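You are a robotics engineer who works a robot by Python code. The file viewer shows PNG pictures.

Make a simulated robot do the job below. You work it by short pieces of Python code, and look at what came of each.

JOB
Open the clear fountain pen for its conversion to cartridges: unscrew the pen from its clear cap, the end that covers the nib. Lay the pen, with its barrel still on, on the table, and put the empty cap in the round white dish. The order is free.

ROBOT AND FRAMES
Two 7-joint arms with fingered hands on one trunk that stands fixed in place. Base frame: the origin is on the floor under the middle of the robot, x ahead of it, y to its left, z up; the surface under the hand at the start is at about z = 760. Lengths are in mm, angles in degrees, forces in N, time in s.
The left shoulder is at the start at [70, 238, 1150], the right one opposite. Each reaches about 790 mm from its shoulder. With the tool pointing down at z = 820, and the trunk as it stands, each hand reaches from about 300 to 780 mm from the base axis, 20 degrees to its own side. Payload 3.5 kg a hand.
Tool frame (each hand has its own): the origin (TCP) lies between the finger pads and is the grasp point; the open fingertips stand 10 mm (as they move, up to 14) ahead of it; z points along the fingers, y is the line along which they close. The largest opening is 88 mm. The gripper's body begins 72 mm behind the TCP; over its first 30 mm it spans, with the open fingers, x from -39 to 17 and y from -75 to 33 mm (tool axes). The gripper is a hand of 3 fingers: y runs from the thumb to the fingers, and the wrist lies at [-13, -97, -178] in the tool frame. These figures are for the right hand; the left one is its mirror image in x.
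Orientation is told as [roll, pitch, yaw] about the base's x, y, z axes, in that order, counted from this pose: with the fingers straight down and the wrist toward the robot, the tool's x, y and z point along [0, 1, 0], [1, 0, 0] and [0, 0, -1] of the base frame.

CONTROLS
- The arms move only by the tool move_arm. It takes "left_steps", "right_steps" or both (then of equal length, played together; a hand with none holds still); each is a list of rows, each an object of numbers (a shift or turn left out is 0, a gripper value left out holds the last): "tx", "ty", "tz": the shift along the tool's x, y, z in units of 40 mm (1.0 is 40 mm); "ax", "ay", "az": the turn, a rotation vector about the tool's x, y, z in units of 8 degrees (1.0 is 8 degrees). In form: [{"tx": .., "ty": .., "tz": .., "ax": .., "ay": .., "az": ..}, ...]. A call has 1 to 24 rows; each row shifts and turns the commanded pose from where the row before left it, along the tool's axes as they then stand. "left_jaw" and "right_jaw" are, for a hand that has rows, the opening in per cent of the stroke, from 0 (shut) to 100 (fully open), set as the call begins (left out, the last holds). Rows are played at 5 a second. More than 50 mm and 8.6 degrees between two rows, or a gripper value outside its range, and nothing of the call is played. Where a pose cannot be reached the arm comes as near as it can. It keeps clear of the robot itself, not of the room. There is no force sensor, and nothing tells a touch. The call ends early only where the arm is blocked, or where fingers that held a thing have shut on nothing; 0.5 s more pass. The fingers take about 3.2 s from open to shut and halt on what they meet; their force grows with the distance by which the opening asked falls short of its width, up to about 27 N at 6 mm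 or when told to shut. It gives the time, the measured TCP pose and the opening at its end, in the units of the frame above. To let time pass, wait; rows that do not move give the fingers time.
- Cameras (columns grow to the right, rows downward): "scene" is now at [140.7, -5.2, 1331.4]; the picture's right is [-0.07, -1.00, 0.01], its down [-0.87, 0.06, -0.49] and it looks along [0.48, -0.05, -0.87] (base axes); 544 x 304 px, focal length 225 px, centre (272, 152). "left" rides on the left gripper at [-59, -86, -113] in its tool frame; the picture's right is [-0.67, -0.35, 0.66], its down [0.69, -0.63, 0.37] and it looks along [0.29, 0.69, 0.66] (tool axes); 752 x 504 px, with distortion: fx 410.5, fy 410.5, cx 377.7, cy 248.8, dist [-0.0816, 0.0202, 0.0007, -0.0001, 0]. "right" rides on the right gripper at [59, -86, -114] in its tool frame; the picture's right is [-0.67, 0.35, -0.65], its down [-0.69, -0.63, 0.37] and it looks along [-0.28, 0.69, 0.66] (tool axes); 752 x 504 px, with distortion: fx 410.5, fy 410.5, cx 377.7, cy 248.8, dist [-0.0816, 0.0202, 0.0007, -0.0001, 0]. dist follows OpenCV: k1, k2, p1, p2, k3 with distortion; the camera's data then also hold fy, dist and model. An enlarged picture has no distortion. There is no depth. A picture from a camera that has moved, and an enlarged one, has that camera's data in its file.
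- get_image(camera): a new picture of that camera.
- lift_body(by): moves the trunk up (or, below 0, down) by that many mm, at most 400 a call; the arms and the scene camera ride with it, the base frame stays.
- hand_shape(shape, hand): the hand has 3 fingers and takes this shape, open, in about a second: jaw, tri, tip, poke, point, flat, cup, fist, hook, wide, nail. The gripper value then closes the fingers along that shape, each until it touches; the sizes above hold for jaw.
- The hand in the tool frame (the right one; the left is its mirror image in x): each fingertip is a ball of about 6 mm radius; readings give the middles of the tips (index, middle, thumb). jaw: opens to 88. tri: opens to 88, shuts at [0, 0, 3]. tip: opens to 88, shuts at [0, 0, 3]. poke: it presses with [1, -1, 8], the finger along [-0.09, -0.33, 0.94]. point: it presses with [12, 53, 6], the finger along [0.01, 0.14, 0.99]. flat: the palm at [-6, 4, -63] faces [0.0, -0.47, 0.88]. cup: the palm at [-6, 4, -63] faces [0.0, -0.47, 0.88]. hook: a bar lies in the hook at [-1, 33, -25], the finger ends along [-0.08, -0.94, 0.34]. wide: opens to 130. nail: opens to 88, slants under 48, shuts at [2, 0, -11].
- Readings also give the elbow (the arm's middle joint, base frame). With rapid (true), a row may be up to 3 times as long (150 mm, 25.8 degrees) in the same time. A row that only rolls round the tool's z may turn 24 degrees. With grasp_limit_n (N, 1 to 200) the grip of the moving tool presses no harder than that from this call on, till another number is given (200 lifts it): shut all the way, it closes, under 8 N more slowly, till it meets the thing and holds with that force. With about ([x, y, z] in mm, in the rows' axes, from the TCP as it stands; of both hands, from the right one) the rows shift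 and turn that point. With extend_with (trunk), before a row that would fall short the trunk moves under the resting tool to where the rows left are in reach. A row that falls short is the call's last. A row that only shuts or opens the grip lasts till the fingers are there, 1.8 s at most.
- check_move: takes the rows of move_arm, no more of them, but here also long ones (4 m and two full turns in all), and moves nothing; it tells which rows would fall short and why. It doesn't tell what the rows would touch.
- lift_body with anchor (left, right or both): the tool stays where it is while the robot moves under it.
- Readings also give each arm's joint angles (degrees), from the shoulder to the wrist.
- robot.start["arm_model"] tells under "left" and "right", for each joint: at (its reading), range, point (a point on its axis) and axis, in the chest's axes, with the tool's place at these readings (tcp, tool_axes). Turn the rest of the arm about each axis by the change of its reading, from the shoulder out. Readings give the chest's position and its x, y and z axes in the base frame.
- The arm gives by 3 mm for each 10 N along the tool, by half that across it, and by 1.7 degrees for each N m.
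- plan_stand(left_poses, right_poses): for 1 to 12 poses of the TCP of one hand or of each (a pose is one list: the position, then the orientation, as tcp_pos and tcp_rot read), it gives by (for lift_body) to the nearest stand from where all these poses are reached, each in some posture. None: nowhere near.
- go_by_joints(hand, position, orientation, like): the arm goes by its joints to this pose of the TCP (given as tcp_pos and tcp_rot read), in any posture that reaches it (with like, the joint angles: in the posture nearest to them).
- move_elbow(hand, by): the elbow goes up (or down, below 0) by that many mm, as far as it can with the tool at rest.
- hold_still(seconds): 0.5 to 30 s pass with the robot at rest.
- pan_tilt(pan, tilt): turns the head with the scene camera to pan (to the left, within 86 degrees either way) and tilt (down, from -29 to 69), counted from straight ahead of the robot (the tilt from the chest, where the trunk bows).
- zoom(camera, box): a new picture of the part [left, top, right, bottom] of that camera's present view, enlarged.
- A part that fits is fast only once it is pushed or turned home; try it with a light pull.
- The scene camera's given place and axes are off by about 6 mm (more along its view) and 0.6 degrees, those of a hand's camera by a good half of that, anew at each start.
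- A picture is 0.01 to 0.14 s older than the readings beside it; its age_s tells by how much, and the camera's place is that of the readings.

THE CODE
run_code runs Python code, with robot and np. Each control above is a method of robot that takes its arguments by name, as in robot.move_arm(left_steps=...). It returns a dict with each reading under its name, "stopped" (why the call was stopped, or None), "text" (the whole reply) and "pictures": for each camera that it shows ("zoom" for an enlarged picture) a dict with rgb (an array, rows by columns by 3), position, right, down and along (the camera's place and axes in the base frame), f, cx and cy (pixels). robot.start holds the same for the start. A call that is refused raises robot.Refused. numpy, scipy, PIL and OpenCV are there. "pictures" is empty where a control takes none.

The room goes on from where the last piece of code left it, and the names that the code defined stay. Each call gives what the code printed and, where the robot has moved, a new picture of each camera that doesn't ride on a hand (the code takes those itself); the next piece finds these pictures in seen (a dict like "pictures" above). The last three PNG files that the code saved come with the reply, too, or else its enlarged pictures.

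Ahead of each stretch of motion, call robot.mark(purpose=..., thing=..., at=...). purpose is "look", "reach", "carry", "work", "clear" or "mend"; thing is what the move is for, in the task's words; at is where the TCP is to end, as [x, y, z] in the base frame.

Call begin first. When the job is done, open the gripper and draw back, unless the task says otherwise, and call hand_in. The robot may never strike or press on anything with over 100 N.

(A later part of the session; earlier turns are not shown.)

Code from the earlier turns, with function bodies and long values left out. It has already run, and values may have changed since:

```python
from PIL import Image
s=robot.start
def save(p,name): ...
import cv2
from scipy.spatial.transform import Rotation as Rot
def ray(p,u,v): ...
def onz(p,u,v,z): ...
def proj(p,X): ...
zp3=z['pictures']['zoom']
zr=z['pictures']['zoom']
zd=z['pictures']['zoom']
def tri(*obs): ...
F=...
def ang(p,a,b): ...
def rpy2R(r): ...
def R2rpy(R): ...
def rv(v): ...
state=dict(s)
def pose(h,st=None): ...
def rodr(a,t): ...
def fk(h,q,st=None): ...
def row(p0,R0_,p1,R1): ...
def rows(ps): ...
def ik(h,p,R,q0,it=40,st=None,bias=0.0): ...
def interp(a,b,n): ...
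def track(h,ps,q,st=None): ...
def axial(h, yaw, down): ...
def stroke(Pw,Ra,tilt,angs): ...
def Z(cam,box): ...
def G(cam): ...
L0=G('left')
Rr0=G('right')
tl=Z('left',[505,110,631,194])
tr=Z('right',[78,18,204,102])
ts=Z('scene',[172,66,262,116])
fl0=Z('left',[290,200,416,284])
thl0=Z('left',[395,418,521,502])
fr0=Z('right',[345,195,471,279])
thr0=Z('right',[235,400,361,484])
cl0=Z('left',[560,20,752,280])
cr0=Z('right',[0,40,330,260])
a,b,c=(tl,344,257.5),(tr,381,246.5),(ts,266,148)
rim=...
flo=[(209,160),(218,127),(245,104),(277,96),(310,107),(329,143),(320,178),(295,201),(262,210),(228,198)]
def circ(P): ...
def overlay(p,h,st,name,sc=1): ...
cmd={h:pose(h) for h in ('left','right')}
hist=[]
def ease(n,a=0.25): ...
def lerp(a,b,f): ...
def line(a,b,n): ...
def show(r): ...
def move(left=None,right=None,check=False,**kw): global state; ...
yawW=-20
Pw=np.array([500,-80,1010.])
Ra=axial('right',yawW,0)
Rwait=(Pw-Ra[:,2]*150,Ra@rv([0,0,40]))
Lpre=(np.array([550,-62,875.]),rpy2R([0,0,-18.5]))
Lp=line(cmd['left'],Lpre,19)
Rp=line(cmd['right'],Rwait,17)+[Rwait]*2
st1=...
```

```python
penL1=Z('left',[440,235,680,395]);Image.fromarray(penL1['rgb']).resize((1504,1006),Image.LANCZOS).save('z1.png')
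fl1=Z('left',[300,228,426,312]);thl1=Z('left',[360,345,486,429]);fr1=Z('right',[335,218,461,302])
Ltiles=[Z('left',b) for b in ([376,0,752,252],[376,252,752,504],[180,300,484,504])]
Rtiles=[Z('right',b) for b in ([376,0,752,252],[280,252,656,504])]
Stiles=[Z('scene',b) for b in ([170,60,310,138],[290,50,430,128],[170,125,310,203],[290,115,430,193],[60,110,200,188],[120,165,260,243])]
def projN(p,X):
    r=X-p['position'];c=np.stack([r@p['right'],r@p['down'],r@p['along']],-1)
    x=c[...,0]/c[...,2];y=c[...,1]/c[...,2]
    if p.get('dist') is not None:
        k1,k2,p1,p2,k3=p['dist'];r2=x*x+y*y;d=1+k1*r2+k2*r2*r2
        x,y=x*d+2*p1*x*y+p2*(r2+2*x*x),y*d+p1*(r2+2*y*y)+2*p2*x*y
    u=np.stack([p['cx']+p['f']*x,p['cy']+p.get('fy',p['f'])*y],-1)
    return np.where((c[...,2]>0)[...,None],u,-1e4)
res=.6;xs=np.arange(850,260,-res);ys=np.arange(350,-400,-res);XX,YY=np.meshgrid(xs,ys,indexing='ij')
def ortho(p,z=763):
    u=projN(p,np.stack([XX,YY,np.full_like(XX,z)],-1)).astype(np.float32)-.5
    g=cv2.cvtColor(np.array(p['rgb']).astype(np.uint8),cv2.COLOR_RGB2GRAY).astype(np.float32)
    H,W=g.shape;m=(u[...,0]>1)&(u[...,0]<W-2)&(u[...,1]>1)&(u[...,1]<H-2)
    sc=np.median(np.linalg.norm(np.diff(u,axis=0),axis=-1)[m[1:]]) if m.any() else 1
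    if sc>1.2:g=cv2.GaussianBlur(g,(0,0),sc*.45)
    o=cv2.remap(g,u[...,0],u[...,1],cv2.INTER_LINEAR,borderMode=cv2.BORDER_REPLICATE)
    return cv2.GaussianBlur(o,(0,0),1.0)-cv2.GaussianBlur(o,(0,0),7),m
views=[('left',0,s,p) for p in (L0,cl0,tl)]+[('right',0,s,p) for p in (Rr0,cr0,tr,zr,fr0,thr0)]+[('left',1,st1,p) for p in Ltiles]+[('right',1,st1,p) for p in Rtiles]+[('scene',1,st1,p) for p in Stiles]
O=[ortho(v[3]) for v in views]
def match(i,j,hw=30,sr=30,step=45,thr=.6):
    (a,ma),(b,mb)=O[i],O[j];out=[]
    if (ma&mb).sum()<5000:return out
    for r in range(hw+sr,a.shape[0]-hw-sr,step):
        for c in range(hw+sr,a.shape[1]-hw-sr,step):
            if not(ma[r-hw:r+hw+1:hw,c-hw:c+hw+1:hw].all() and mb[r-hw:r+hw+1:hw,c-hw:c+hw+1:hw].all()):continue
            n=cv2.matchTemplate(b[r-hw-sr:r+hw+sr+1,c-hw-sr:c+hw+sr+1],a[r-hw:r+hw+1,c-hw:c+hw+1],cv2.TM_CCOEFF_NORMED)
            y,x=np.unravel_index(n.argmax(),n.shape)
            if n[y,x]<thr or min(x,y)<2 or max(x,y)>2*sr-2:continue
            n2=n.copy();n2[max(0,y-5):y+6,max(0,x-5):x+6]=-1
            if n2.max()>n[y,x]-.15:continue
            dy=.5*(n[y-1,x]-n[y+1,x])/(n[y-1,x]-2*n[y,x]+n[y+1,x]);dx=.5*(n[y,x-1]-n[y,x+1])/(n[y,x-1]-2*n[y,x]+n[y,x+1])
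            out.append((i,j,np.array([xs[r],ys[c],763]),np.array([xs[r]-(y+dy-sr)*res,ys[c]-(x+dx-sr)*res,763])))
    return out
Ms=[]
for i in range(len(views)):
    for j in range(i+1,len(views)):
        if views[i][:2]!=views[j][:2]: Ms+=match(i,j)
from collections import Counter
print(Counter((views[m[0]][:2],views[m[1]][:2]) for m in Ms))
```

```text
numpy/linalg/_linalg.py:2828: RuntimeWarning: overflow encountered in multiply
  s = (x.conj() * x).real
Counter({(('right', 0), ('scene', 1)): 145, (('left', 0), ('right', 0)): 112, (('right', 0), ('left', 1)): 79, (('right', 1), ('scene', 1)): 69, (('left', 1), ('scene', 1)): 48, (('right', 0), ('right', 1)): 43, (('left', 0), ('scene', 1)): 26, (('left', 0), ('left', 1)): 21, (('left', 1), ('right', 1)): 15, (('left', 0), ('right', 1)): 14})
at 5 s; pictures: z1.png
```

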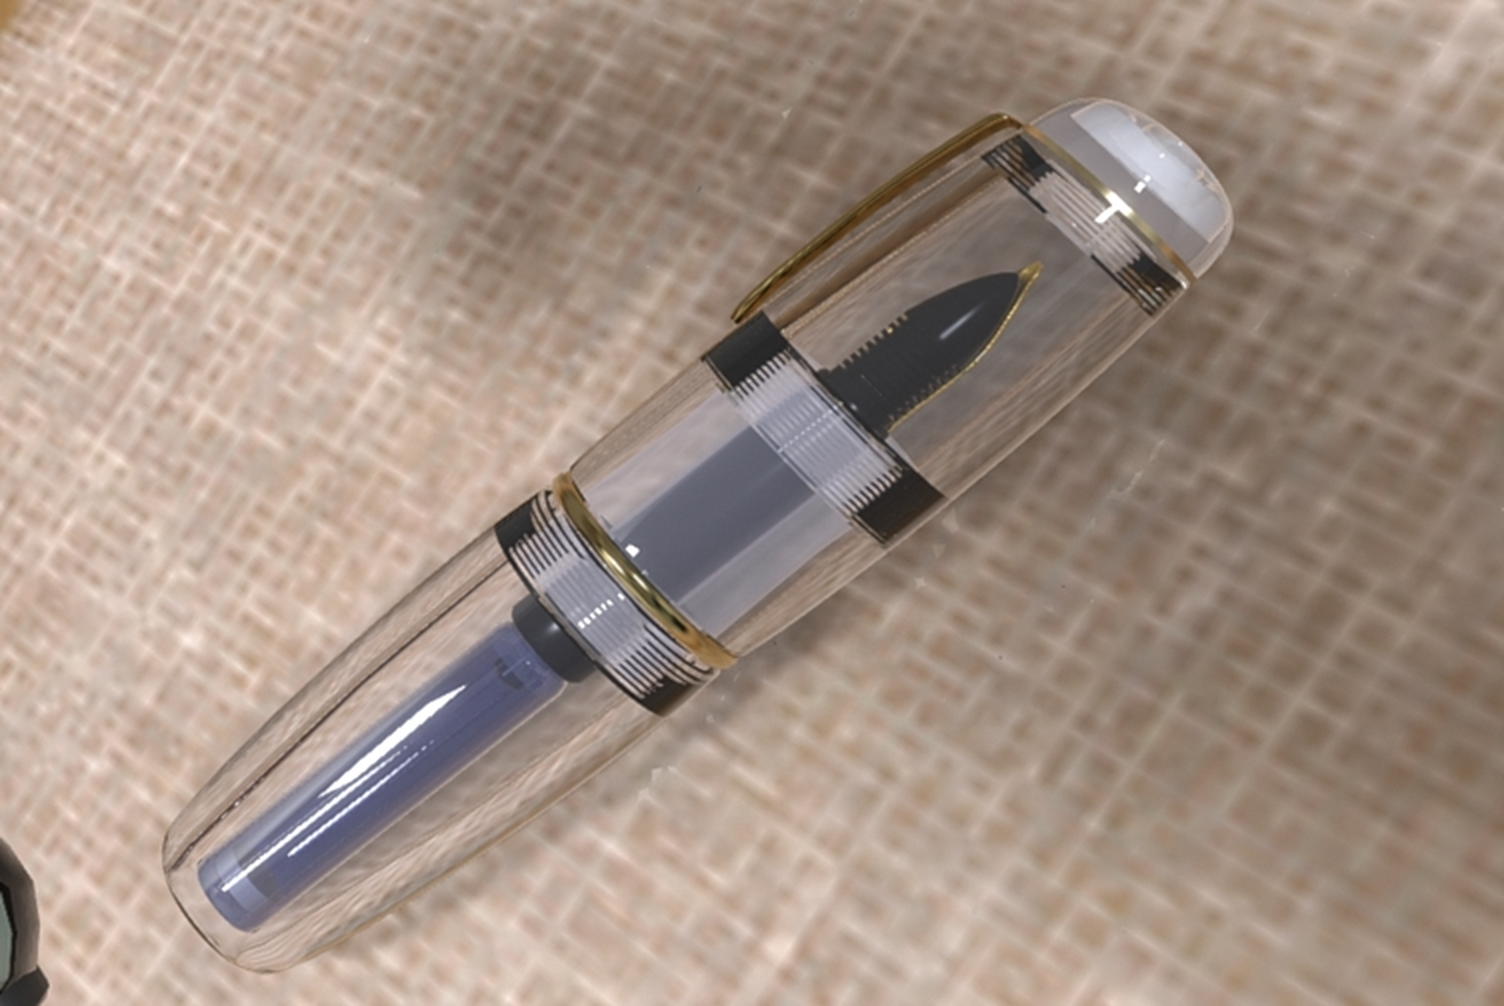

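```python
from scipy.optimize import least_squares
def camM(p): return np.array([p['right'],p['down'],p['along']]).T
keys=sorted(set(v[:2] for v in views));base={v[:2]:v[3] for v in views}
def build(Ms):
    ka=np.array([keys.index(views[m[0]][:2]) for m in Ms]);kb=np.array([keys.index(views[m[1]][:2]) for m in Ms])
    da=np.array([np.linalg.solve(camM(views[m[0]][3]),m[2]-views[m[0]][3]['position']) for m in Ms]);db=np.array([np.linalg.solve(camM(views[m[1]][3]),m[3]-views[m[1]][3]['position']) for m in Ms])
    return ka,kb,da,db
ka,kb,da,db=build(Ms)
ci=dict(left=0,right=6,scene=12)
def fix(p,cam,x=None,extra=None):
    x=XS if x is None else x
    d=x[ci[cam]:ci[cam]+6]+(0 if extra is None else extra);M=camM(p);M2=M@rv(d[3:]);q=dict(p)
    q.update(position=p['position']+M@d[:3],right=M2[:,0],down=M2[:,1],along=M2[:,2]);return q
tips=[('left',s,fl0,0,(410,196)),('left',s,fl0,1,(294,327)),('right',s,fr0,0,(281,208)),('right',s,fr0,1,(394,336))]
def resid(x,usetips=True):
    Os=[];Mm=[]
    for n,k in enumerate(keys):
        q=fix(base[k],k[0],x,x[19+6*n:25+6*n]);Os.append(q['position']);Mm.append(camM(q))
    Os=np.array(Os);Mm=np.array(Mm)
    def hit(k,d):
        w=np.einsum('nij,nj->ni',Mm[k],d);o=Os[k];return (o+w*((760+x[18]-o[:,2])/w[:,2])[:,None])[:,:2]
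    e=(hit(ka,da)-hit(kb,db))/.3
    n=np.linalg.norm(e,axis=1,keepdims=True)+1e-9;e=e*np.sqrt(4*np.log1p(n*n/4))/n
    sg=np.r_[[2]*3,[.3]*3,[2]*3,[.3]*3,4,4,6,[.5]*3,4,([.25]*3+[.06]*3)*len(keys)]
    t=[]
    if usetips:
        for h,st,p,i,u in tips:
            T,R=pose(h,st);X=T+R@np.array(st[h+'_fingertips'][i]);q=fix(p,h,x)
            t+=list((proj(q,X)-u)*((X-q['position'])@q['along'])/q['f']/1.0)
    return np.r_[e.ravel(),x/sg,t]
for ut in (False,True):
    so=least_squares(resid,np.zeros(19+6*len(keys)),args=(ut,));XS=so.x;sd=np.sqrt(np.diag(np.linalg.inv(so.jac.T@so.jac)))
    print(XS[:18].reshape(3,6),760+XS[18],sd[:19],'\n',XS[19:].reshape(-1,6),np.median(np.abs(so.fun[:2*len(Ms)]))*.3,so.fun[-8:])
overlay(fix(fl1,'left'),'left',st1,'z1.png');overlay(fix(thl1,'left'),'left',st1,'z2.png');overlay(fix(fr1,'right'),'right',st1,'z3.png')
FL=dict(bend=(203,920),cart=(222,900),nib=(1040,263),ringc=(645,571),thr=(823,428),capring=(1110,203),capend=(1172,152))
qL=fix(penL1,'left');qR=fix(zr,'right');qS=fix(zp3,'scene')
for n,(a,b) in F.items():
    c=FL[n];print(n,tri((qS,a[0]/2,a[1]/2),(qR,b[0]/2,b[1]/2),(qL,c[0]/2,c[1]/2)),onz(qL,c[0]/2,c[1]/2,770.2+XS[18]),onz(qR,b[0]/2,b[1]/2,770.2+XS[18]))
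```

```text
[[ 0.48  1.2   4.05 -0.13 -0.07  0.01]
 [-0.73  1.11 -3.03 -0.23  0.25 -0.02]
 [-2.08  0.29  1.01  0.36  0.32 -0.19]] 760.5686536973335 [0.55 0.4  1.29 0.06 0.05 0.06 0.35 0.79 1.01 0.05 0.05 0.05 0.72 0.76 0.91 0.07 0.07 0.07 0.91] 
 [[ 0.24  0.18  0.2   0.01  0.05  0.01]
 [-0.24 -0.17 -0.14 -0.01 -0.05 -0.01]
 [ 0.01 -0.01  0.02 -0.01  0.01  0.02]
 [-0.02  0.03 -0.07 -0.    0.   -0.02]
 [-0.01  0.    0.    0.01  0.   -0.  ]] 0.1137295138777144 [ 0.03 -0.28 -0.03  0.    0.01  0.09  0.08 -0.05]
[[ 1.53  0.99  2.35 -0.13 -0.04  0.03]
 [-0.48  2.34 -4.03 -0.24  0.24 -0.01]
 [-1.15  1.    0.75  0.35  0.32 -0.18]] 761.8776640520014 [0.39 0.34 0.93 0.06 0.05 0.05 0.3  0.52 0.8  0.05 0.05 0.05 0.62 0.64 0.82 0.07 0.07 0.07 0.68] 
 [[ 0.28  0.18  0.25 -0.    0.05  0.02]
 [-0.45 -0.09 -0.23 -0.02 -0.08 -0.02]
 [-0.05  0.01  0.07 -0.01  0.01  0.01]
 [ 0.11 -0.04 -0.14  0.02  0.01 -0.02]
 [-0.    0.    0.    0.01  0.   -0.  ]] 0.11191816984027962 [ 1.38  0.02  1.62 -1.16 -0.35  1.07 -0.6  -0.1 ]
bend (array([560.2 , -39.27, 772.64]), [0.27, 0.6, 0.6]) [559.99 -39.59 772.08] [560.78 -38.67 772.08]
cart (array([559.63, -42.23, 772.45]), [0.24, 0.16, 0.32]) [559.48 -42.27 772.08] [559.98 -42.29 772.08]
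nib (array([ 529.67, -128.33,  773.12]), [0.48, 0.4, 0.59]) [ 529.71 -128.98  772.08] [ 530.59 -128.49  772.08]
ringc (array([542.94, -89.6 , 773.41]), [0.29, 0.26, 0.45]) [543.12 -89.83 772.08] [543.88 -89.69 772.08]
thr (array([ 535.75, -107.59,  775.98]), [0.25, 0.32, 0.55]) [ 537.07 -108.37  772.08] [ 537.84 -107.73  772.08]
capring (array([ 527.04, -135.13,  774.57]), [0.26, 0.3, 0.32]) [ 527.72 -135.86  772.08] [ 528.51 -135.59  772.08]
capend (array([ 524.81, -141.54,  774.47]), [0.4, 0.33, 0.47]) [ 525.91 -141.69  772.08] [ 525.52 -142.    772.08]
at 5 s; pictures: z1.png, z2.png, z3.png
```

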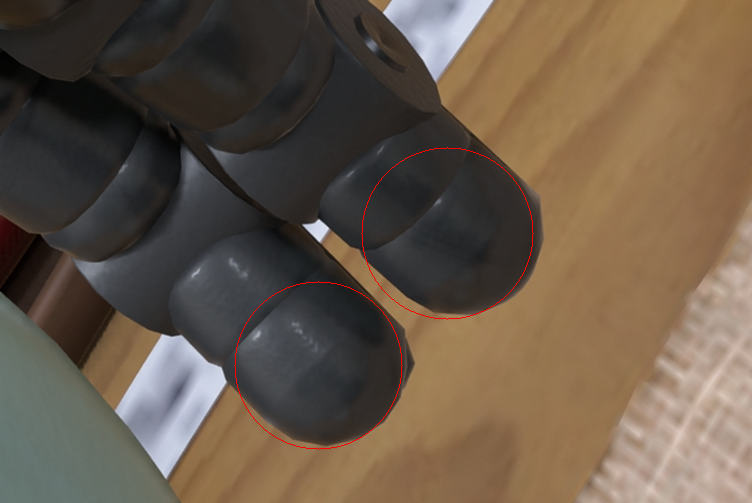

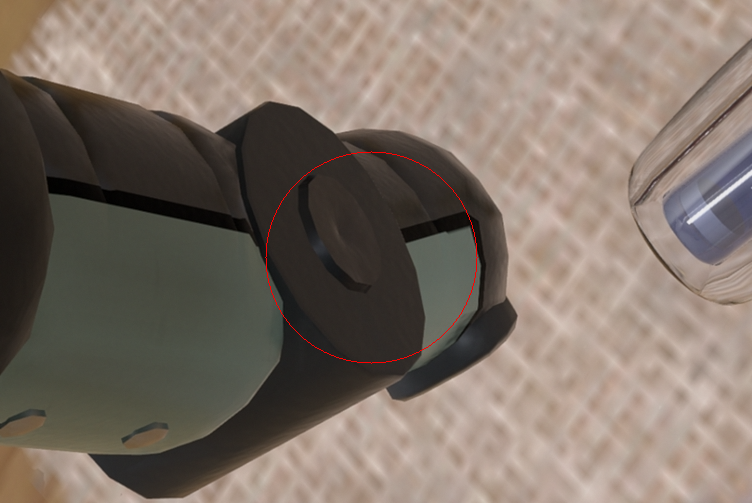

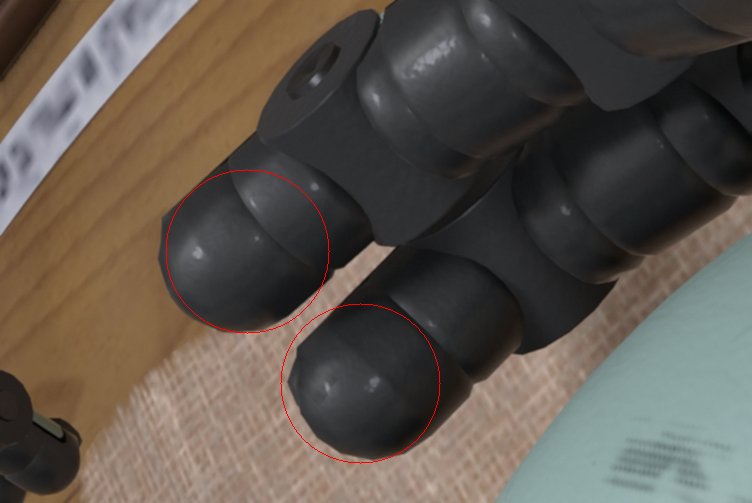

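```python
def sync(*hs):
    for h in hs or ('left','right'): cmd[h]=pose(h)
sync('left')
Lg=(np.array([549.8,-69.8,774.]),rpy2R([0,0,-18.55]))
r=move(line(cmd['left'],Lg,7))
L2=G('left');R2=G('right');st2=state
penL2=Z('left',[290,130,650,430]);save(penL2,'z1.png')
rz2=Z('right',[340,260,466,344]);save(rz2,'z2.png')
sz2=Z('scene',[245,95,335,145]);save(sz2,'z3.png')
```

```text
t 6.8 stopped None
left [551.7 -72.  775.9] [-0.1, 0.0, -18.7] open 40.6 [[-5.0, 27.3, 2.7], [8.8, 27.2, 2.8], [0.1, -27.5, 3.0]] q [64.9, 13.0, -64.5, 71.9, 46.7, -74.3, 77.1] | err(tool) [-1.48  2.5  -1.9 ] [ 0.   -0.1   0.15]
right [ 448.3 -219.3 1011.7] [89.9, 40.0, -20.0] open 45.1 [[4.7, 29.2, 2.2], [-9.4, 29.5, 3.8], [-0.7, -30.2, 2.4]] q [8.1, 90.0, -16.8, 132.9, 52.0, -14.1, 158.8] | err(tool) [ 0.7  -1.81  1.42] [ 0.  -0.1 -0. ]
chest [15.8, -1.3, 1147.5]
["left joints allow a turn about the tool's z of: [80.0, -60.0]"]
at 7 s; pictures: scene, z1.png, z2.png, z3.png
```

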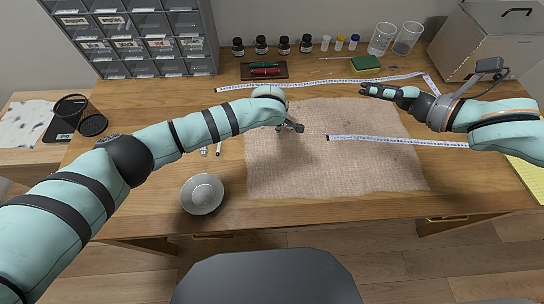

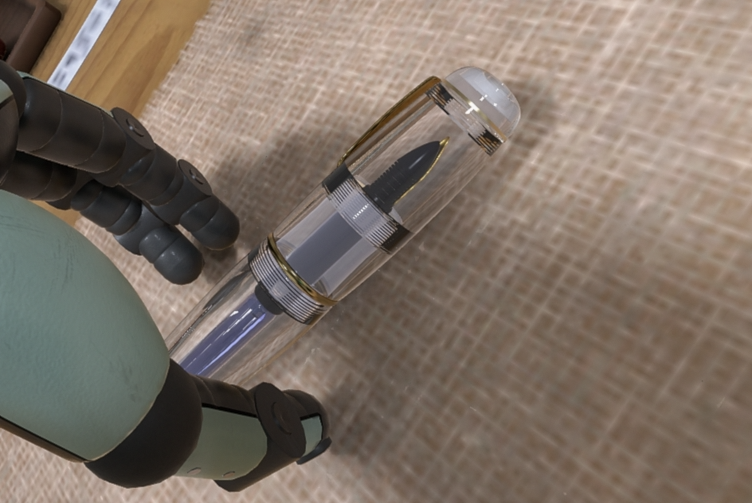

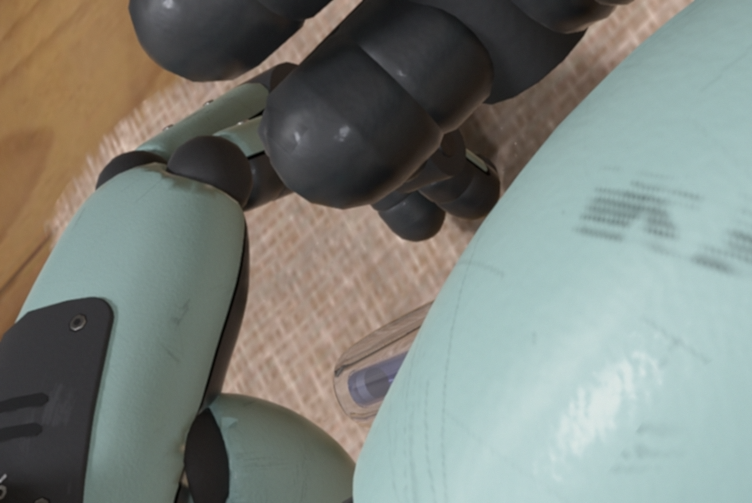

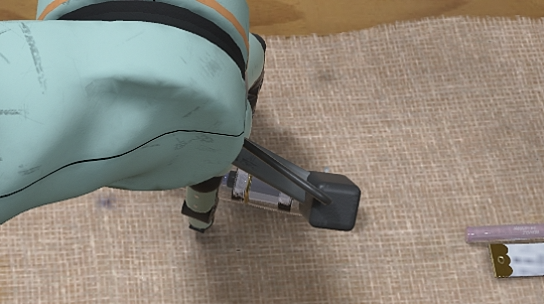

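```python
n0=len(views)
L2t=[Z('left',b) for b in ([376,0,752,252],[376,252,752,504])]
views+=[('left',2,st2,p) for p in L2t];O+=[ortho(v[3]) for v in views[n0:]]
for j in range(n0,len(views)):
    for i in range(n0): Ms+=match(i,j)
keys=sorted(set(v[:2] for v in views));base={v[:2]:v[3] for v in views};ka,kb,da,db=build(Ms)
tips+=[('left',st1,fl1,0,(452,228)),('left',st1,fl1,1,(322,361)),('right',st1,fr1,0,(246,250)),('right',st1,fr1,1,(370,379))]
for ut in (False,True):
    so=least_squares(resid,np.zeros(19+6*len(keys)),args=(ut,));XS=so.x;sd=np.sqrt(np.diag(np.linalg.inv(so.jac.T@so.jac)))
    print(XS[:18].reshape(3,6),760+XS[18],sd[18],'\n',XS[19:].reshape(-1,6),np.median(np.abs(so.fun[:2*len(Ms)]))*.3,so.fun[-16:])
q2=fix(penL2,'left');qL=fix(penL1,'left');qR=fix(zr,'right');T,R=pose('left',st2)
for n,u in dict(nib=(447,139),ringc=(303,269.5),capring=(473,110.5),thr=(365,208)).items():
    c=FL[n];X,e=tri((q2,*u),(qL,c[0]/2,c[1]/2));X2=onz(q2,*u,770.3+XS[18]);print(n,X,e,R.T@(X-T),X2,R.T@(X2-T))
print('ring dia',ang(q2,(269,236),(337,303))*np.linalg.norm(onz(q2,303,269.5,772)-q2['position']))
```

```text
[[ 1.12  1.33  3.76 -0.15 -0.09 -0.06]
 [-0.92  1.19 -2.75 -0.19  0.26 -0.07]
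 [-1.8   0.57  1.57  0.41  0.3  -0.24]] 760.645941417664 0.8198617339802114 
 [[ 0.19  0.13  0.32  0.01 -0.01  0.02]
 [-0.76 -0.25  0.4   0.01 -0.11  0.  ]
 [ 0.59  0.14 -0.67 -0.02  0.11 -0.03]
 [ 0.02  0.03  0.01  0.02  0.02  0.03]
 [-0.04 -0.01 -0.05 -0.02 -0.01 -0.04]
 [-0.01  0.    0.    0.01  0.   -0.  ]] 0.10124312614171223 [ 0.02  0.29  0.39  0.54 -0.14 -0.05 -0.19 -0.41 -0.21 -0.58 -0.03  0.01  0.01  0.1   0.07 -0.06]
[[ 1.84  1.18  2.02 -0.14 -0.08 -0.04]
 [-0.69  2.36 -3.93 -0.2   0.25 -0.06]
 [-1.07  1.35  0.91  0.4   0.3  -0.22]] 761.7802565454415 0.5689438474508641 
 [[ 0.23  0.16  0.37 -0.01 -0.    0.03]
 [-0.8  -0.2   0.39  0.   -0.11  0.  ]
 [ 0.49  0.15 -0.73 -0.02  0.09 -0.03]
 [-0.01  0.01  0.06  0.01  0.03  0.03]
 [ 0.06 -0.09 -0.12 -0.   -0.01 -0.04]
 [-0.    0.01  0.    0.01  0.   -0.  ]] 0.10268098395308076 [ 1.2  -0.2   1.46 -1.42 -0.17  1.17 -0.42  0.02 -0.55  0.17 -0.43  0.06  0.25  0.18 -0.53  0.44]
nib [ 527.01 -126.96  778.77] [0.91, 0.91] [-59.98  -5.77  -2.77] [ 531.81 -127.7   772.08] [-59.13  -0.99   3.92]
ringc [539.38 -89.79 779.59] [0.14, 0.14] [-20.81  -5.96  -3.65] [545.45 -88.96 772.08] [-18.07  -0.48   3.85]
capring [ 524.89 -133.52  779.53] [0.89, 0.89] [-66.88  -5.67  -3.52] [ 530.2  -134.97  772.08] [-66.53  -0.18   3.94]
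thr [ 532.72 -107.23  781.68] [0.43, 0.43] [-39.46  -6.69  -5.71] [ 540.03 -107.46  772.08] [-37.32   0.31   3.88]
ring dia 20.8392674449736
at 7 s; pictures: 057_zoom.png, 058_zoom.png
```

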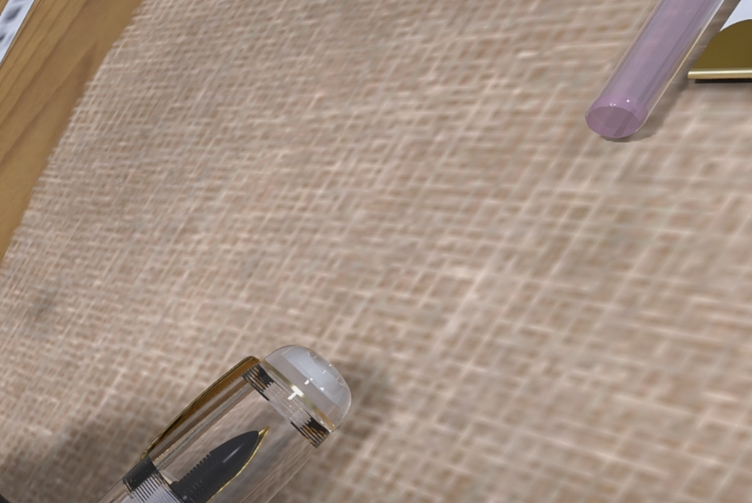

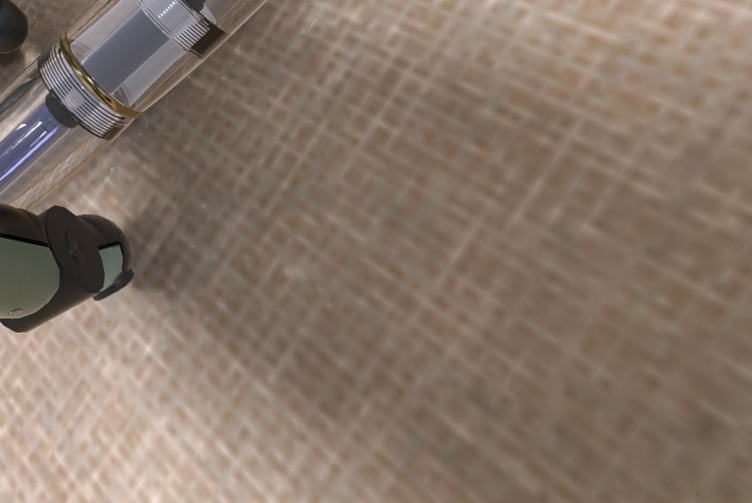

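```python
cloth=np.array([1.0 if (-400<m[2][1]<20 and 350<m[2][0]<630) else 0. for m in Ms])
PS=[.6,.15]
def resid2(x):
    Os=[];Mm=[]
    for n,k in enumerate(keys):
        q=fix(base[k],k[0],x,x[19+6*n:25+6*n]);Os.append(q['position']);Mm.append(camM(q))
    Os=np.array(Os);Mm=np.array(Mm)
    def hit(k,d):
        w=np.einsum('nij,nj->ni',Mm[k],d);o=Os[k];return (o+w*((760+x[18]+cloth*x[-1]-o[:,2])/w[:,2])[:,None])[:,:2]
    e=(hit(ka,da)-hit(kb,db))/.2
    n=np.linalg.norm(e,axis=1,keepdims=True)+1e-9;e=e*np.sqrt(4*np.log1p(n*n/4))/n
    sg=np.r_[[2]*3,[.3]*3,[2]*3,[.3]*3,4,4,6,[.5]*3,4,([PS[0]]*3+[PS[1]]*3)*len(keys),2]
    t=[]
    for h,st,p,i,u in tips:
        T,R=pose(h,st);X=T+R@np.array(st[h+'_fingertips'][i]);q=fix(p,h,x)
        t+=list((proj(q,X)-u)*((X-q['position'])@q['along'])/q['f']/1.0)
    return np.r_[e.ravel(),x/sg,t]
so=least_squares(resid2,np.r_[XS,0]);XS=so.x;sd=np.sqrt(np.diag(np.linalg.inv(so.jac.T@so.jac)))
print(XS[:18].reshape(3,6),760+XS[18],sd[18],XS[-1],sd[-1],'\n',XS[19:-1].reshape(-1,6),np.median(np.abs(so.fun[:2*len(Ms)]))*.2,so.fun[-16:])
def fx(p,k): n=keys.index(k);return fix(p,k[0],XS,XS[19+6*n:25+6*n])
q2=fx(penL2,('left',2));qL=fx(penL1,('left',1));qR=fx(zr,('right',0));q2n=fix(penL2,'left')
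def totool(X): return R.T@(q2n['position']+camM(q2n)@np.linalg.solve(camM(q2),X-q2['position'])-T)
for n,u in dict(nib=(447,139),ringc=(303,269.5),capring=(473,110.5)).items():
    c=FL[n];b=F[n][1];X,e=tri((q2,*u),(qL,c[0]/2,c[1]/2),(qR,b[0]/2,b[1]/2));X2=onz(q2,*u,770.3+XS[18]+XS[-1]);print(n,X,e,totool(X),X2,totool(X2))
print('table in tool',totool(np.array([551,-72,760+XS[18]+XS[-1]])))
for st in (s,st1,st2):
    p,Rm,_,_=fk('left',st['left_joint angles'],st);print(np.array(st['left_tcp_pos'])-p,np.array(st['left_tcp_rot'])-R2rpy(Rm))
save(penL2,'z1.png')
```

```text
[[ 1.9   0.97  2.41 -0.18  0.09 -0.08]
 [-0.84  2.02 -2.76 -0.34  0.25 -0.08]
 [-0.87 -0.61  2.33  0.2   0.32 -0.27]] 761.276319064552 0.8684676813997547 1.1007544414491546 0.08335607282392214 
 [[ 1.07  0.7   1.97  0.05  0.06  0.01]
 [-1.01 -0.27  0.19 -0.07 -0.07 -0.  ]
 [ 0.4   0.05 -1.95 -0.11  0.08 -0.04]
 [ 0.25 -0.01  0.05  0.03 -0.07 -0.06]
 [-0.29 -0.35 -0.31 -0.01  0.14  0.04]
 [-0.02 -0.01  0.02  0.02  0.03 -0.02]] 0.0948825946574074 [ 0.58 -0.15  0.79 -1.36  0.03  1.01 -0.18 -0.09 -1.12  0.27 -1.04  0.17  0.4   0.14 -0.33  0.44]
nib [ 530.32 -128.68  771.88] [0.32, 0.3, 0.14] [-59.77  -0.32   4.97] [ 529.79 -128.16  772.68] [-59.45  -0.99   4.17]
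ringc [542.77 -89.72 773.46] [0.2, 0.03, 0.22] [-18.88  -0.97   3.29] [543.27 -89.48 772.68] [-18.49  -0.57   4.07]
capring [ 527.81 -135.49  773.15] [0.22, 0.12, 0.12] [-67.03  -0.53   3.71] [ 528.21 -135.43  772.68] [-66.85  -0.17   4.19]
table in tool [ 0.56  1.19 14.32]
[ 2.58 -1.17 -3.65] [-0.11  0.27  0.  ]
[ 1.99 -0.11 -3.04] [-0.15  0.18 -0.09]
[ 3.05 -0.47 -2.54] [-0.1   0.12  0.09]
at 7 s; pictures: z1.png
```

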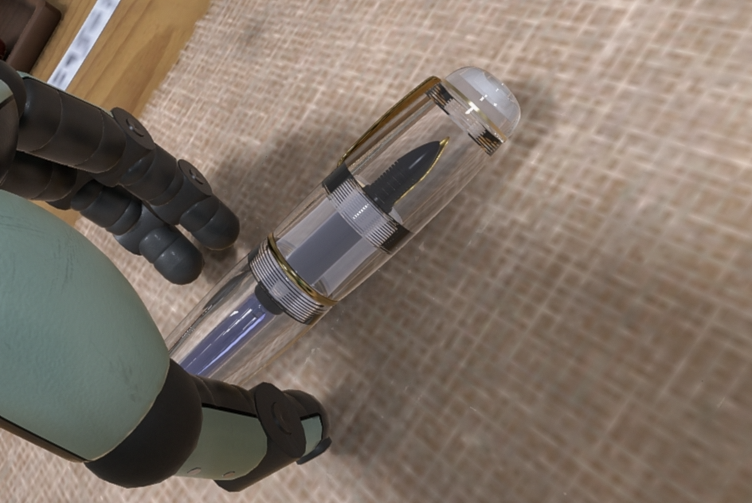

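```python
def off(P,d=(0,0,0),w=(0,0,0)): return (P[0]+P[1]@np.array(d,float),P[1]@rv(w))
sync('left')
Lg2=off(cmd['left'],(1.5,-.5,2.4))
r=move([Lg2]*6,left_jaw=0)
st3=state
penL3=Z('left',[290,130,650,430]);save(penL3,'z1.png')
rz3=Z('right',[340,260,466,344]);save(rz3,'z2.png')
```

```text
t 8.4 stopped None
left [549.7 -70.1 772.8] [-0.1, 0.0, -18.7] open 13.5 [[-4.8, 6.1, 1.5], [8.4, 8.1, 0.6], [-1.0, 1.7, -3.3]] q [64.5, 13.1, -64.6, 72.0, 46.3, -74.0, 77.2] | err(tool) [-0.34 -2.    0.7 ] [0. 0. 0.]
right [ 448.3 -219.2 1011.7] [89.9, 40.0, -20.0] open 45.1 [[4.7, 29.2, 2.2], [-9.4, 29.5, 3.8], [-0.7, -30.2, 2.4]] q [8.1, 90.0, -16.8, 132.8, 52.0, -14.1, 158.8] | err(tool) [ 0.68 -1.84  1.51] [ 0.  -0.1 -0. ]
chest [15.9, -1.2, 1147.5]
["left joints allow a turn about the tool's z of: [80.0, -60.0]"]
at 9 s; pictures: scene, z1.png, z2.png
```

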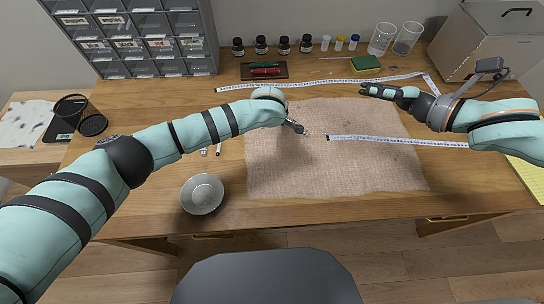

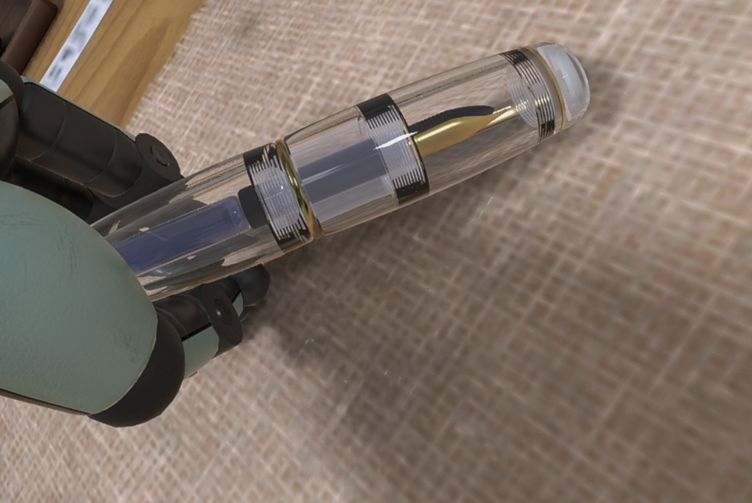

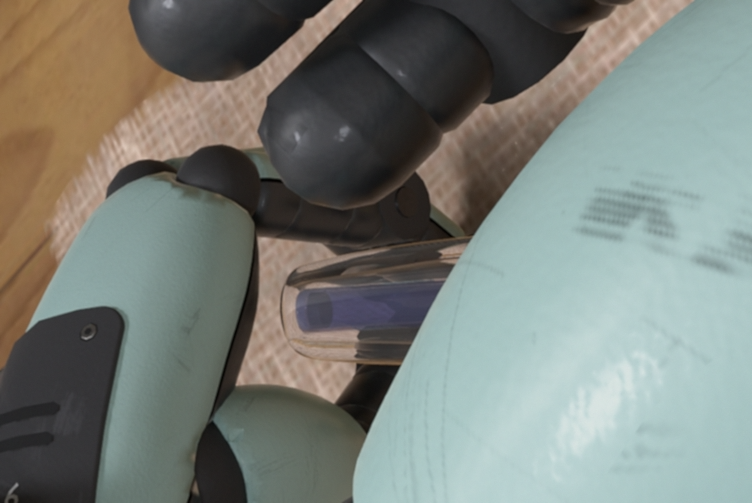

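```python
rr=robot.get_image(camera='left');print(rr['text']);L3=rr['pictures']['left'];save(L3,'left.png')
penL3b=Z('left',[290,130,590,350]);Image.fromarray(penL3b['rgb']).resize((1504,1006),Image.LANCZOS).save('z1.png')
sz3=Z('scene',[255,100,325,140]);Image.fromarray(sz3['rgb']).resize((1088,608),Image.LANCZOS).save('z2.png')
```

```text
taken
at 9 s; pictures: left.png, z1.png, z2.png
```

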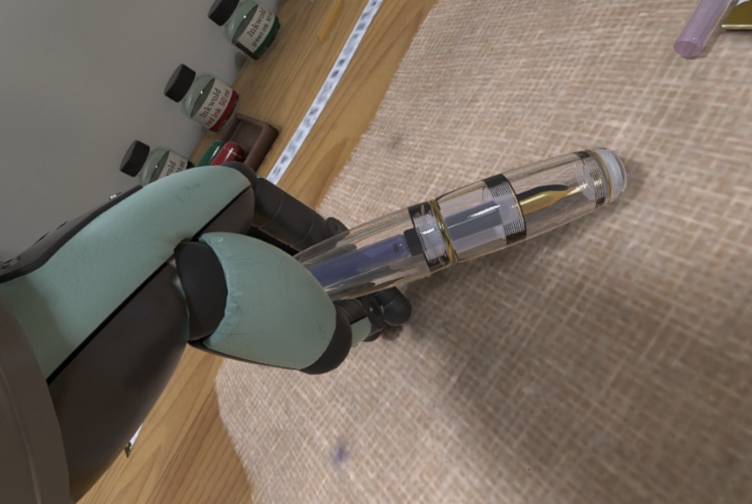

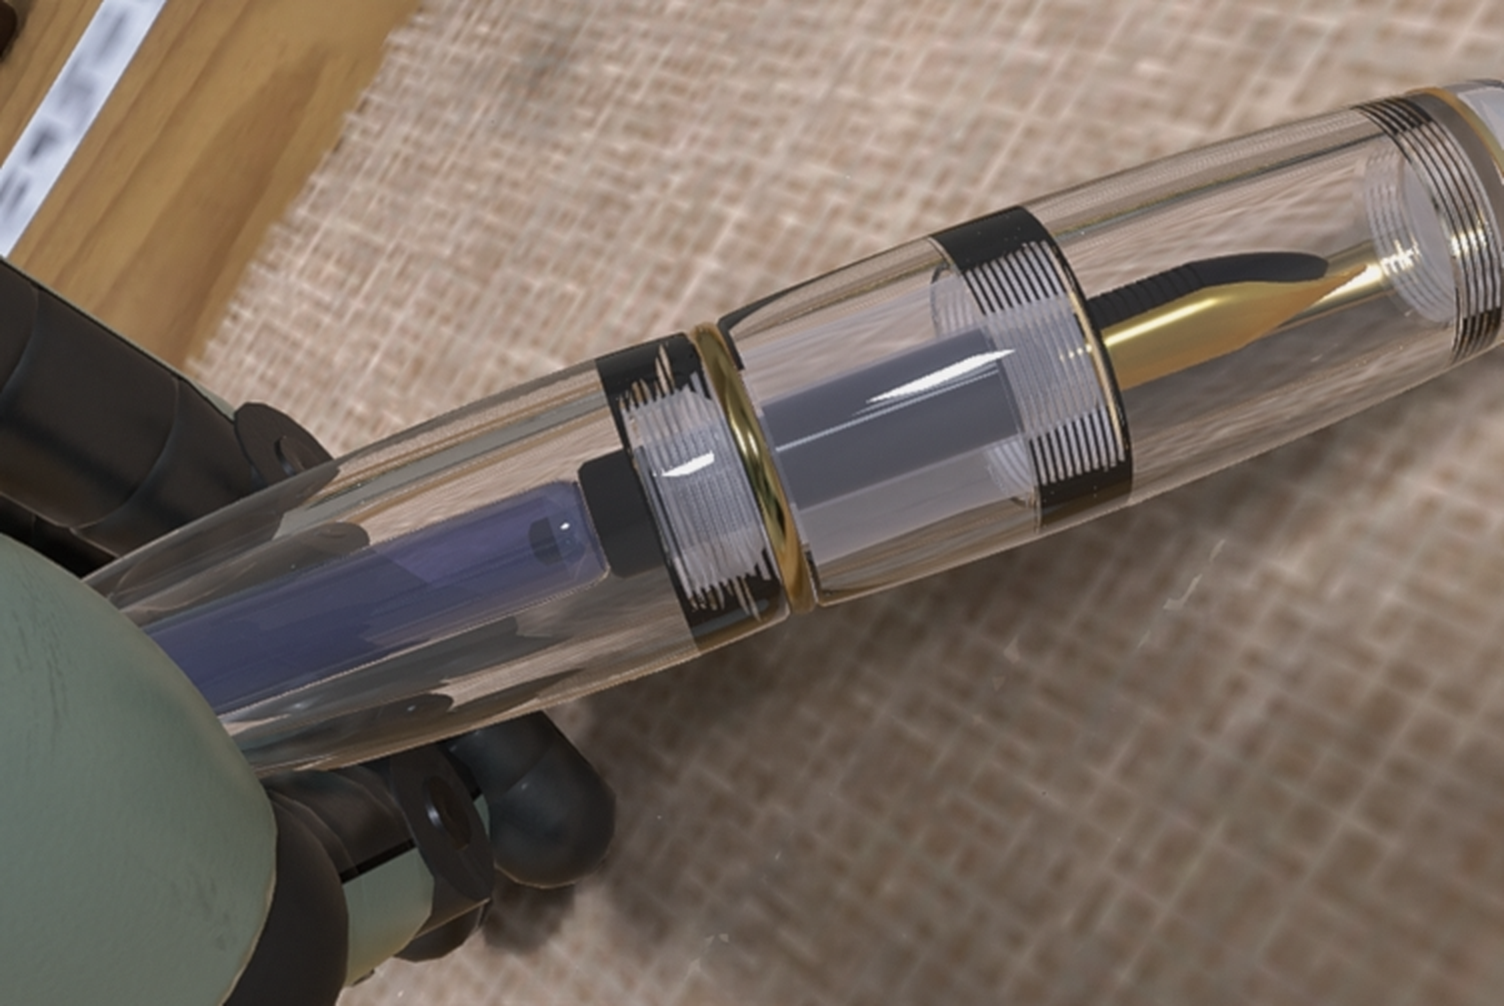

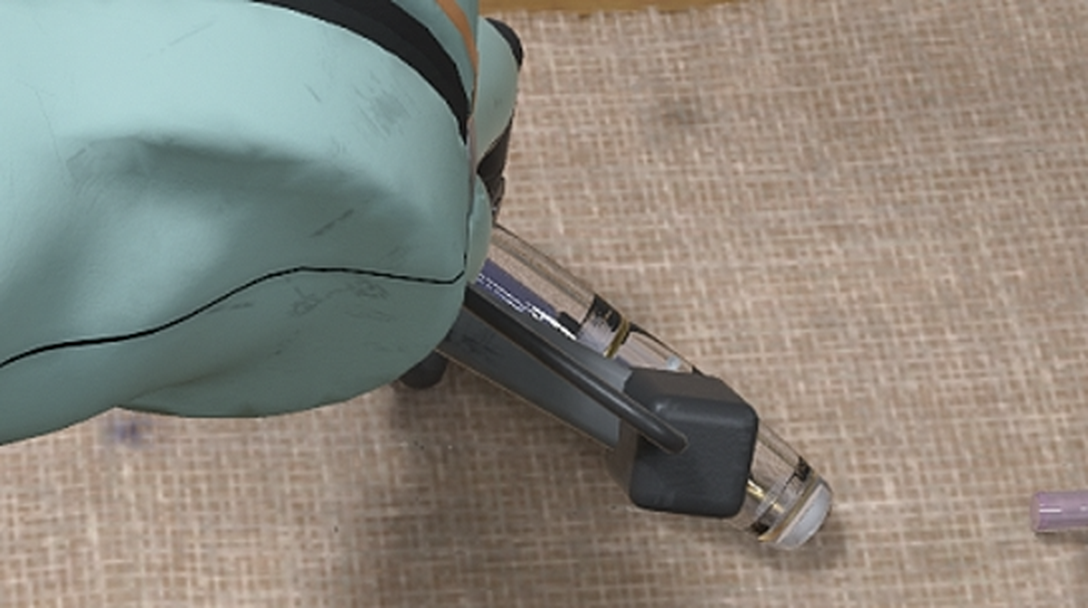

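```python
def still(t=.5):
    global state
    state=robot.hold_still(seconds=t);show(state);return state
st3=still()
q3=fix(penL3,'left');qs=fix(sz3,'scene');qr=fix(rz3,'right');T,R=pose('left')
def fitpen(obs,x0,dia=[]):
    # obs: (pic,u,v,s) s = distance along the axis from the gold ring toward the cap end
    def f(x):
        a=x[3:]/np.linalg.norm(x[3:]);e=[10*(np.linalg.norm(x[3:])-1)]
        for p,u,v,sx,w in obs:
            o,d=ray(p,u,v);e+=list(np.cross(x[:3]+a*sx-o,d)*w)
        for p,u1,u2,sx,D in dia:
            e.append((ang(p,u1,u2)*np.linalg.norm(x[:3]+a*sx-p['position'])-D)*3)
        return np.array(e)
    so=least_squares(f,x0);return so.x[:3],so.x[3:]/np.linalg.norm(so.x[3:]),so.fun
c,a,e=fitpen([(q3,298,188,0,1),(q3,545,88,48.2,1),(qs,795/2,508/2,48.2,.7),(qr,303,311,-50,.7)],np.r_[540,-90,785,-.4,-.9,-.2],[(q3,(280,139),(317,237),0,20.7)])
print(c,a,e,R.T@(c-T),R.T@a)
overlay(fix(Z('left',[290,130,650,430]),'left'),'left',state,'z1.png',2)
```

```text
t 9.8 stopped None
left [549.7 -70.2 773. ] [-0.1, -0.1, -18.7] open 3.4 [[-4.7, 1.5, 1.0], [10.8, 5.8, 1.4], [1.5, 7.6, -3.4]] q [64.5, 13.1, -64.6, 72.0, 46.3, -74.0, 77.2] | err(tool) [-0.43 -1.97  0.5 ] [-0.1  0.   0. ]
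right [ 448.3 -219.2 1011.7] [89.9, 40.0, -20.0] open 45.1 [[4.7, 29.2, 2.2], [-9.4, 29.5, 3.8], [-0.7, -30.2, 2.4]] q [8.1, 90.0, -16.8, 132.8, 52.0, -14.1, 158.8] | err(tool) [ 0.68 -1.84  1.51] [ 0.  -0.1 -0. ]
chest [15.8, -1.2, 1147.5]
[]
[ 537.88 -102.95  788.05] [-0.49 -0.81 -0.33] [-0.    0.84 -0.95  0.82  0.83 -0.66  0.73 -2.61  2.43 -2.33  0.29 -0.06  0.13 -0.78] [-34.84  -0.67 -14.99] [-0.92 -0.2   0.33]
at 10 s; pictures: scene, z1.png
```

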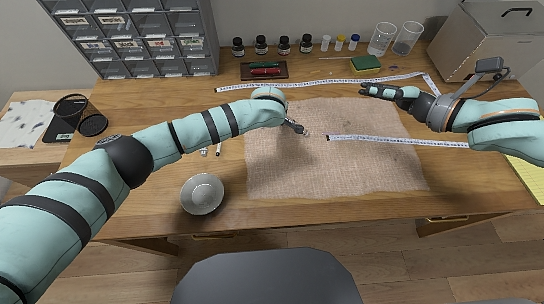

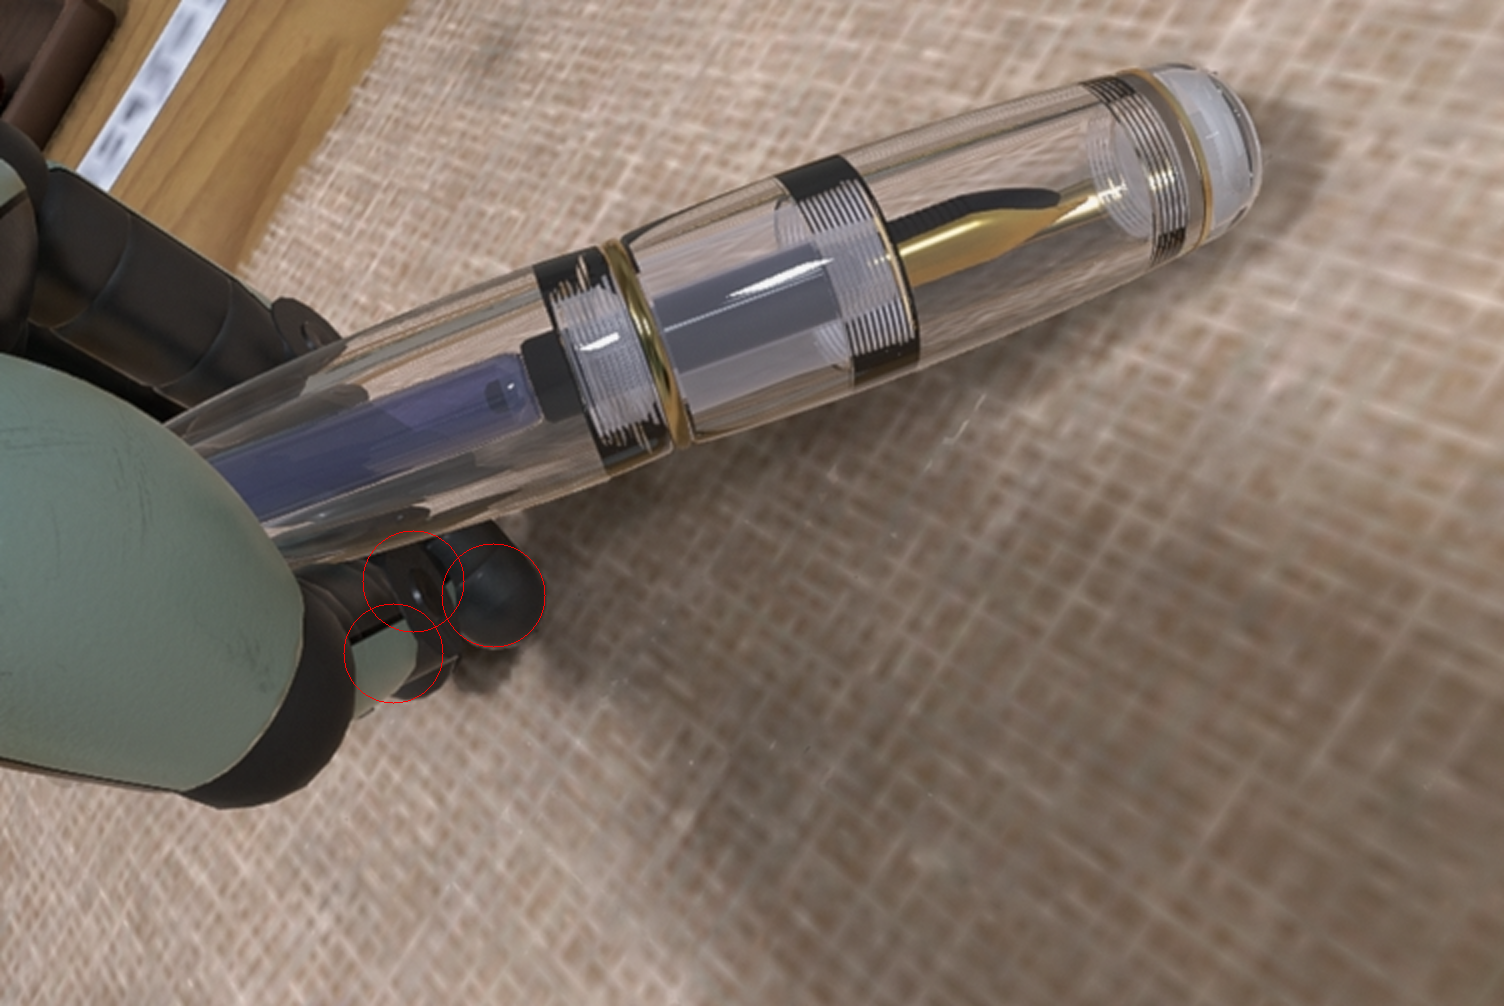

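```python
robot.mark(purpose='mend',thing='clear fountain pen, let back onto the cloth',at=[float(v) for v in state['left_tcp_pos']])
sync('left')
r=move([cmd['left']]*2,left_jaw=15)
pa=Z('left',[290,130,650,430]);save(pa,'z1.png')
r=move([cmd['left']]*2,left_jaw=28)
pb=Z('left',[290,130,650,430]);save(pb,'z2.png')
```

```text
t 11.1 stopped None
left [549.7 -70.2 773. ] [-0.1, -0.1, -18.7] open 11.7 [[-4.6, 13.2, 2.6], [9.7, 11.8, 4.5], [-0.3, -13.0, 3.8]] q [64.5, 13.1, -64.6, 72.0, 46.3, -74.0, 77.2] | err(tool) [0. 0. 0.] [0. 0. 0.]
right [ 448.3 -219.2 1011.7] [89.9, 40.0, -20.0] open 45.1 [[4.7, 29.2, 2.2], [-9.4, 29.5, 3.8], [-0.7, -30.2, 2.4]] q [8.1, 90.0, -16.8, 132.8, 52.0, -14.1, 158.8] | err(tool) [ 0.68 -1.84  1.51] [ 0.  -0.1 -0. ]
chest [15.8, -1.2, 1147.5]
["left joints allow a turn about the tool's z of: [80.0, -60.0]"]
t 12.1 stopped None
left [549.7 -70.2 773. ] [-0.1, -0.1, -18.7] open 22.2 [[-4.2, 17.7, 3.1], [10.7, 18.4, 4.5], [-0.3, -18.7, 2.9]] q [64.5, 13.1, -64.6, 72.0, 46.3, -74.0, 77.2] | err(tool) [0. 0. 0.] [0. 0. 0.]
right [ 448.3 -219.2 1011.7] [89.9, 40.0, -20.0] open 45.1 [[4.7, 29.2, 2.2], [-9.4, 29.5, 3.8], [-0.7, -30.2, 2.4]] q [8.1, 90.0, -16.8, 132.8, 52.0, -14.1, 158.8] | err(tool) [ 0.68 -1.84  1.51] [ 0.  -0.1 -0. ]
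chest [15.8, -1.2, 1147.5]
["left joints allow a turn about the tool's z of: [80.0, -60.0]"]
at 12 s; pictures: scene, z1.png, z2.png
```

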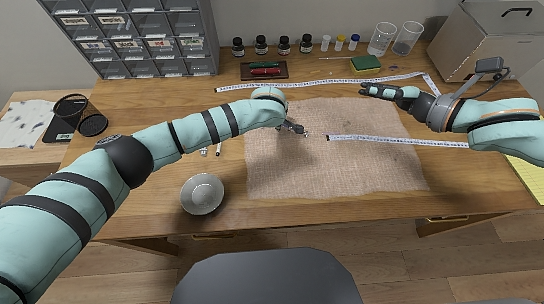

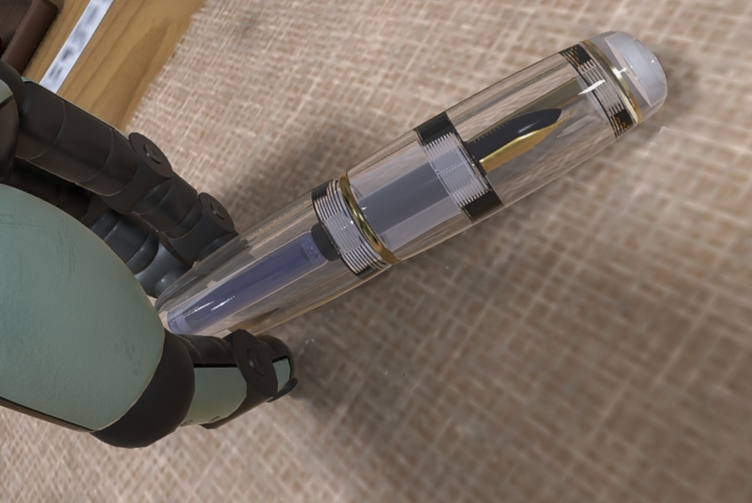

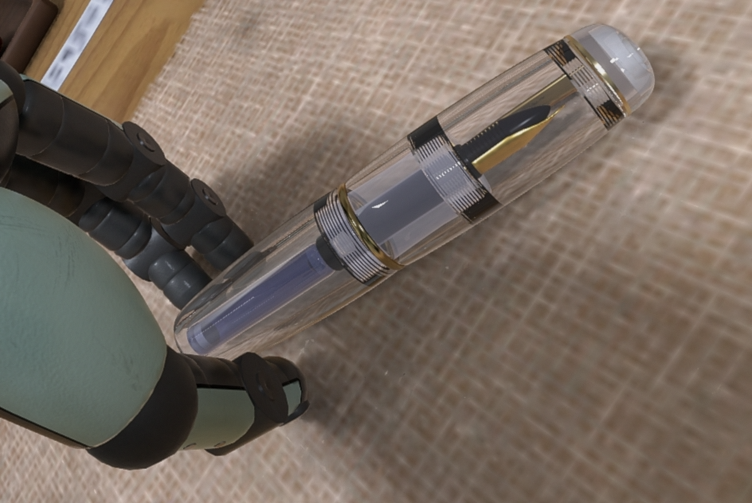

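```python
pb=Z('left',[320,130,650,380]);Image.fromarray(pb['rgb']).resize((1504,1006),Image.LANCZOS).save('z1.png')
overlay(fix(Z('left',[280,210,460,370]),'left'),'left',state,'z2.png',2)
sz4=Z('scene',[255,100,325,140]);Image.fromarray(sz4['rgb']).resize((1088,608),Image.LANCZOS).save('z3.png')
```

```text
at 12 s; pictures: z1.png, z2.png, z3.png
```

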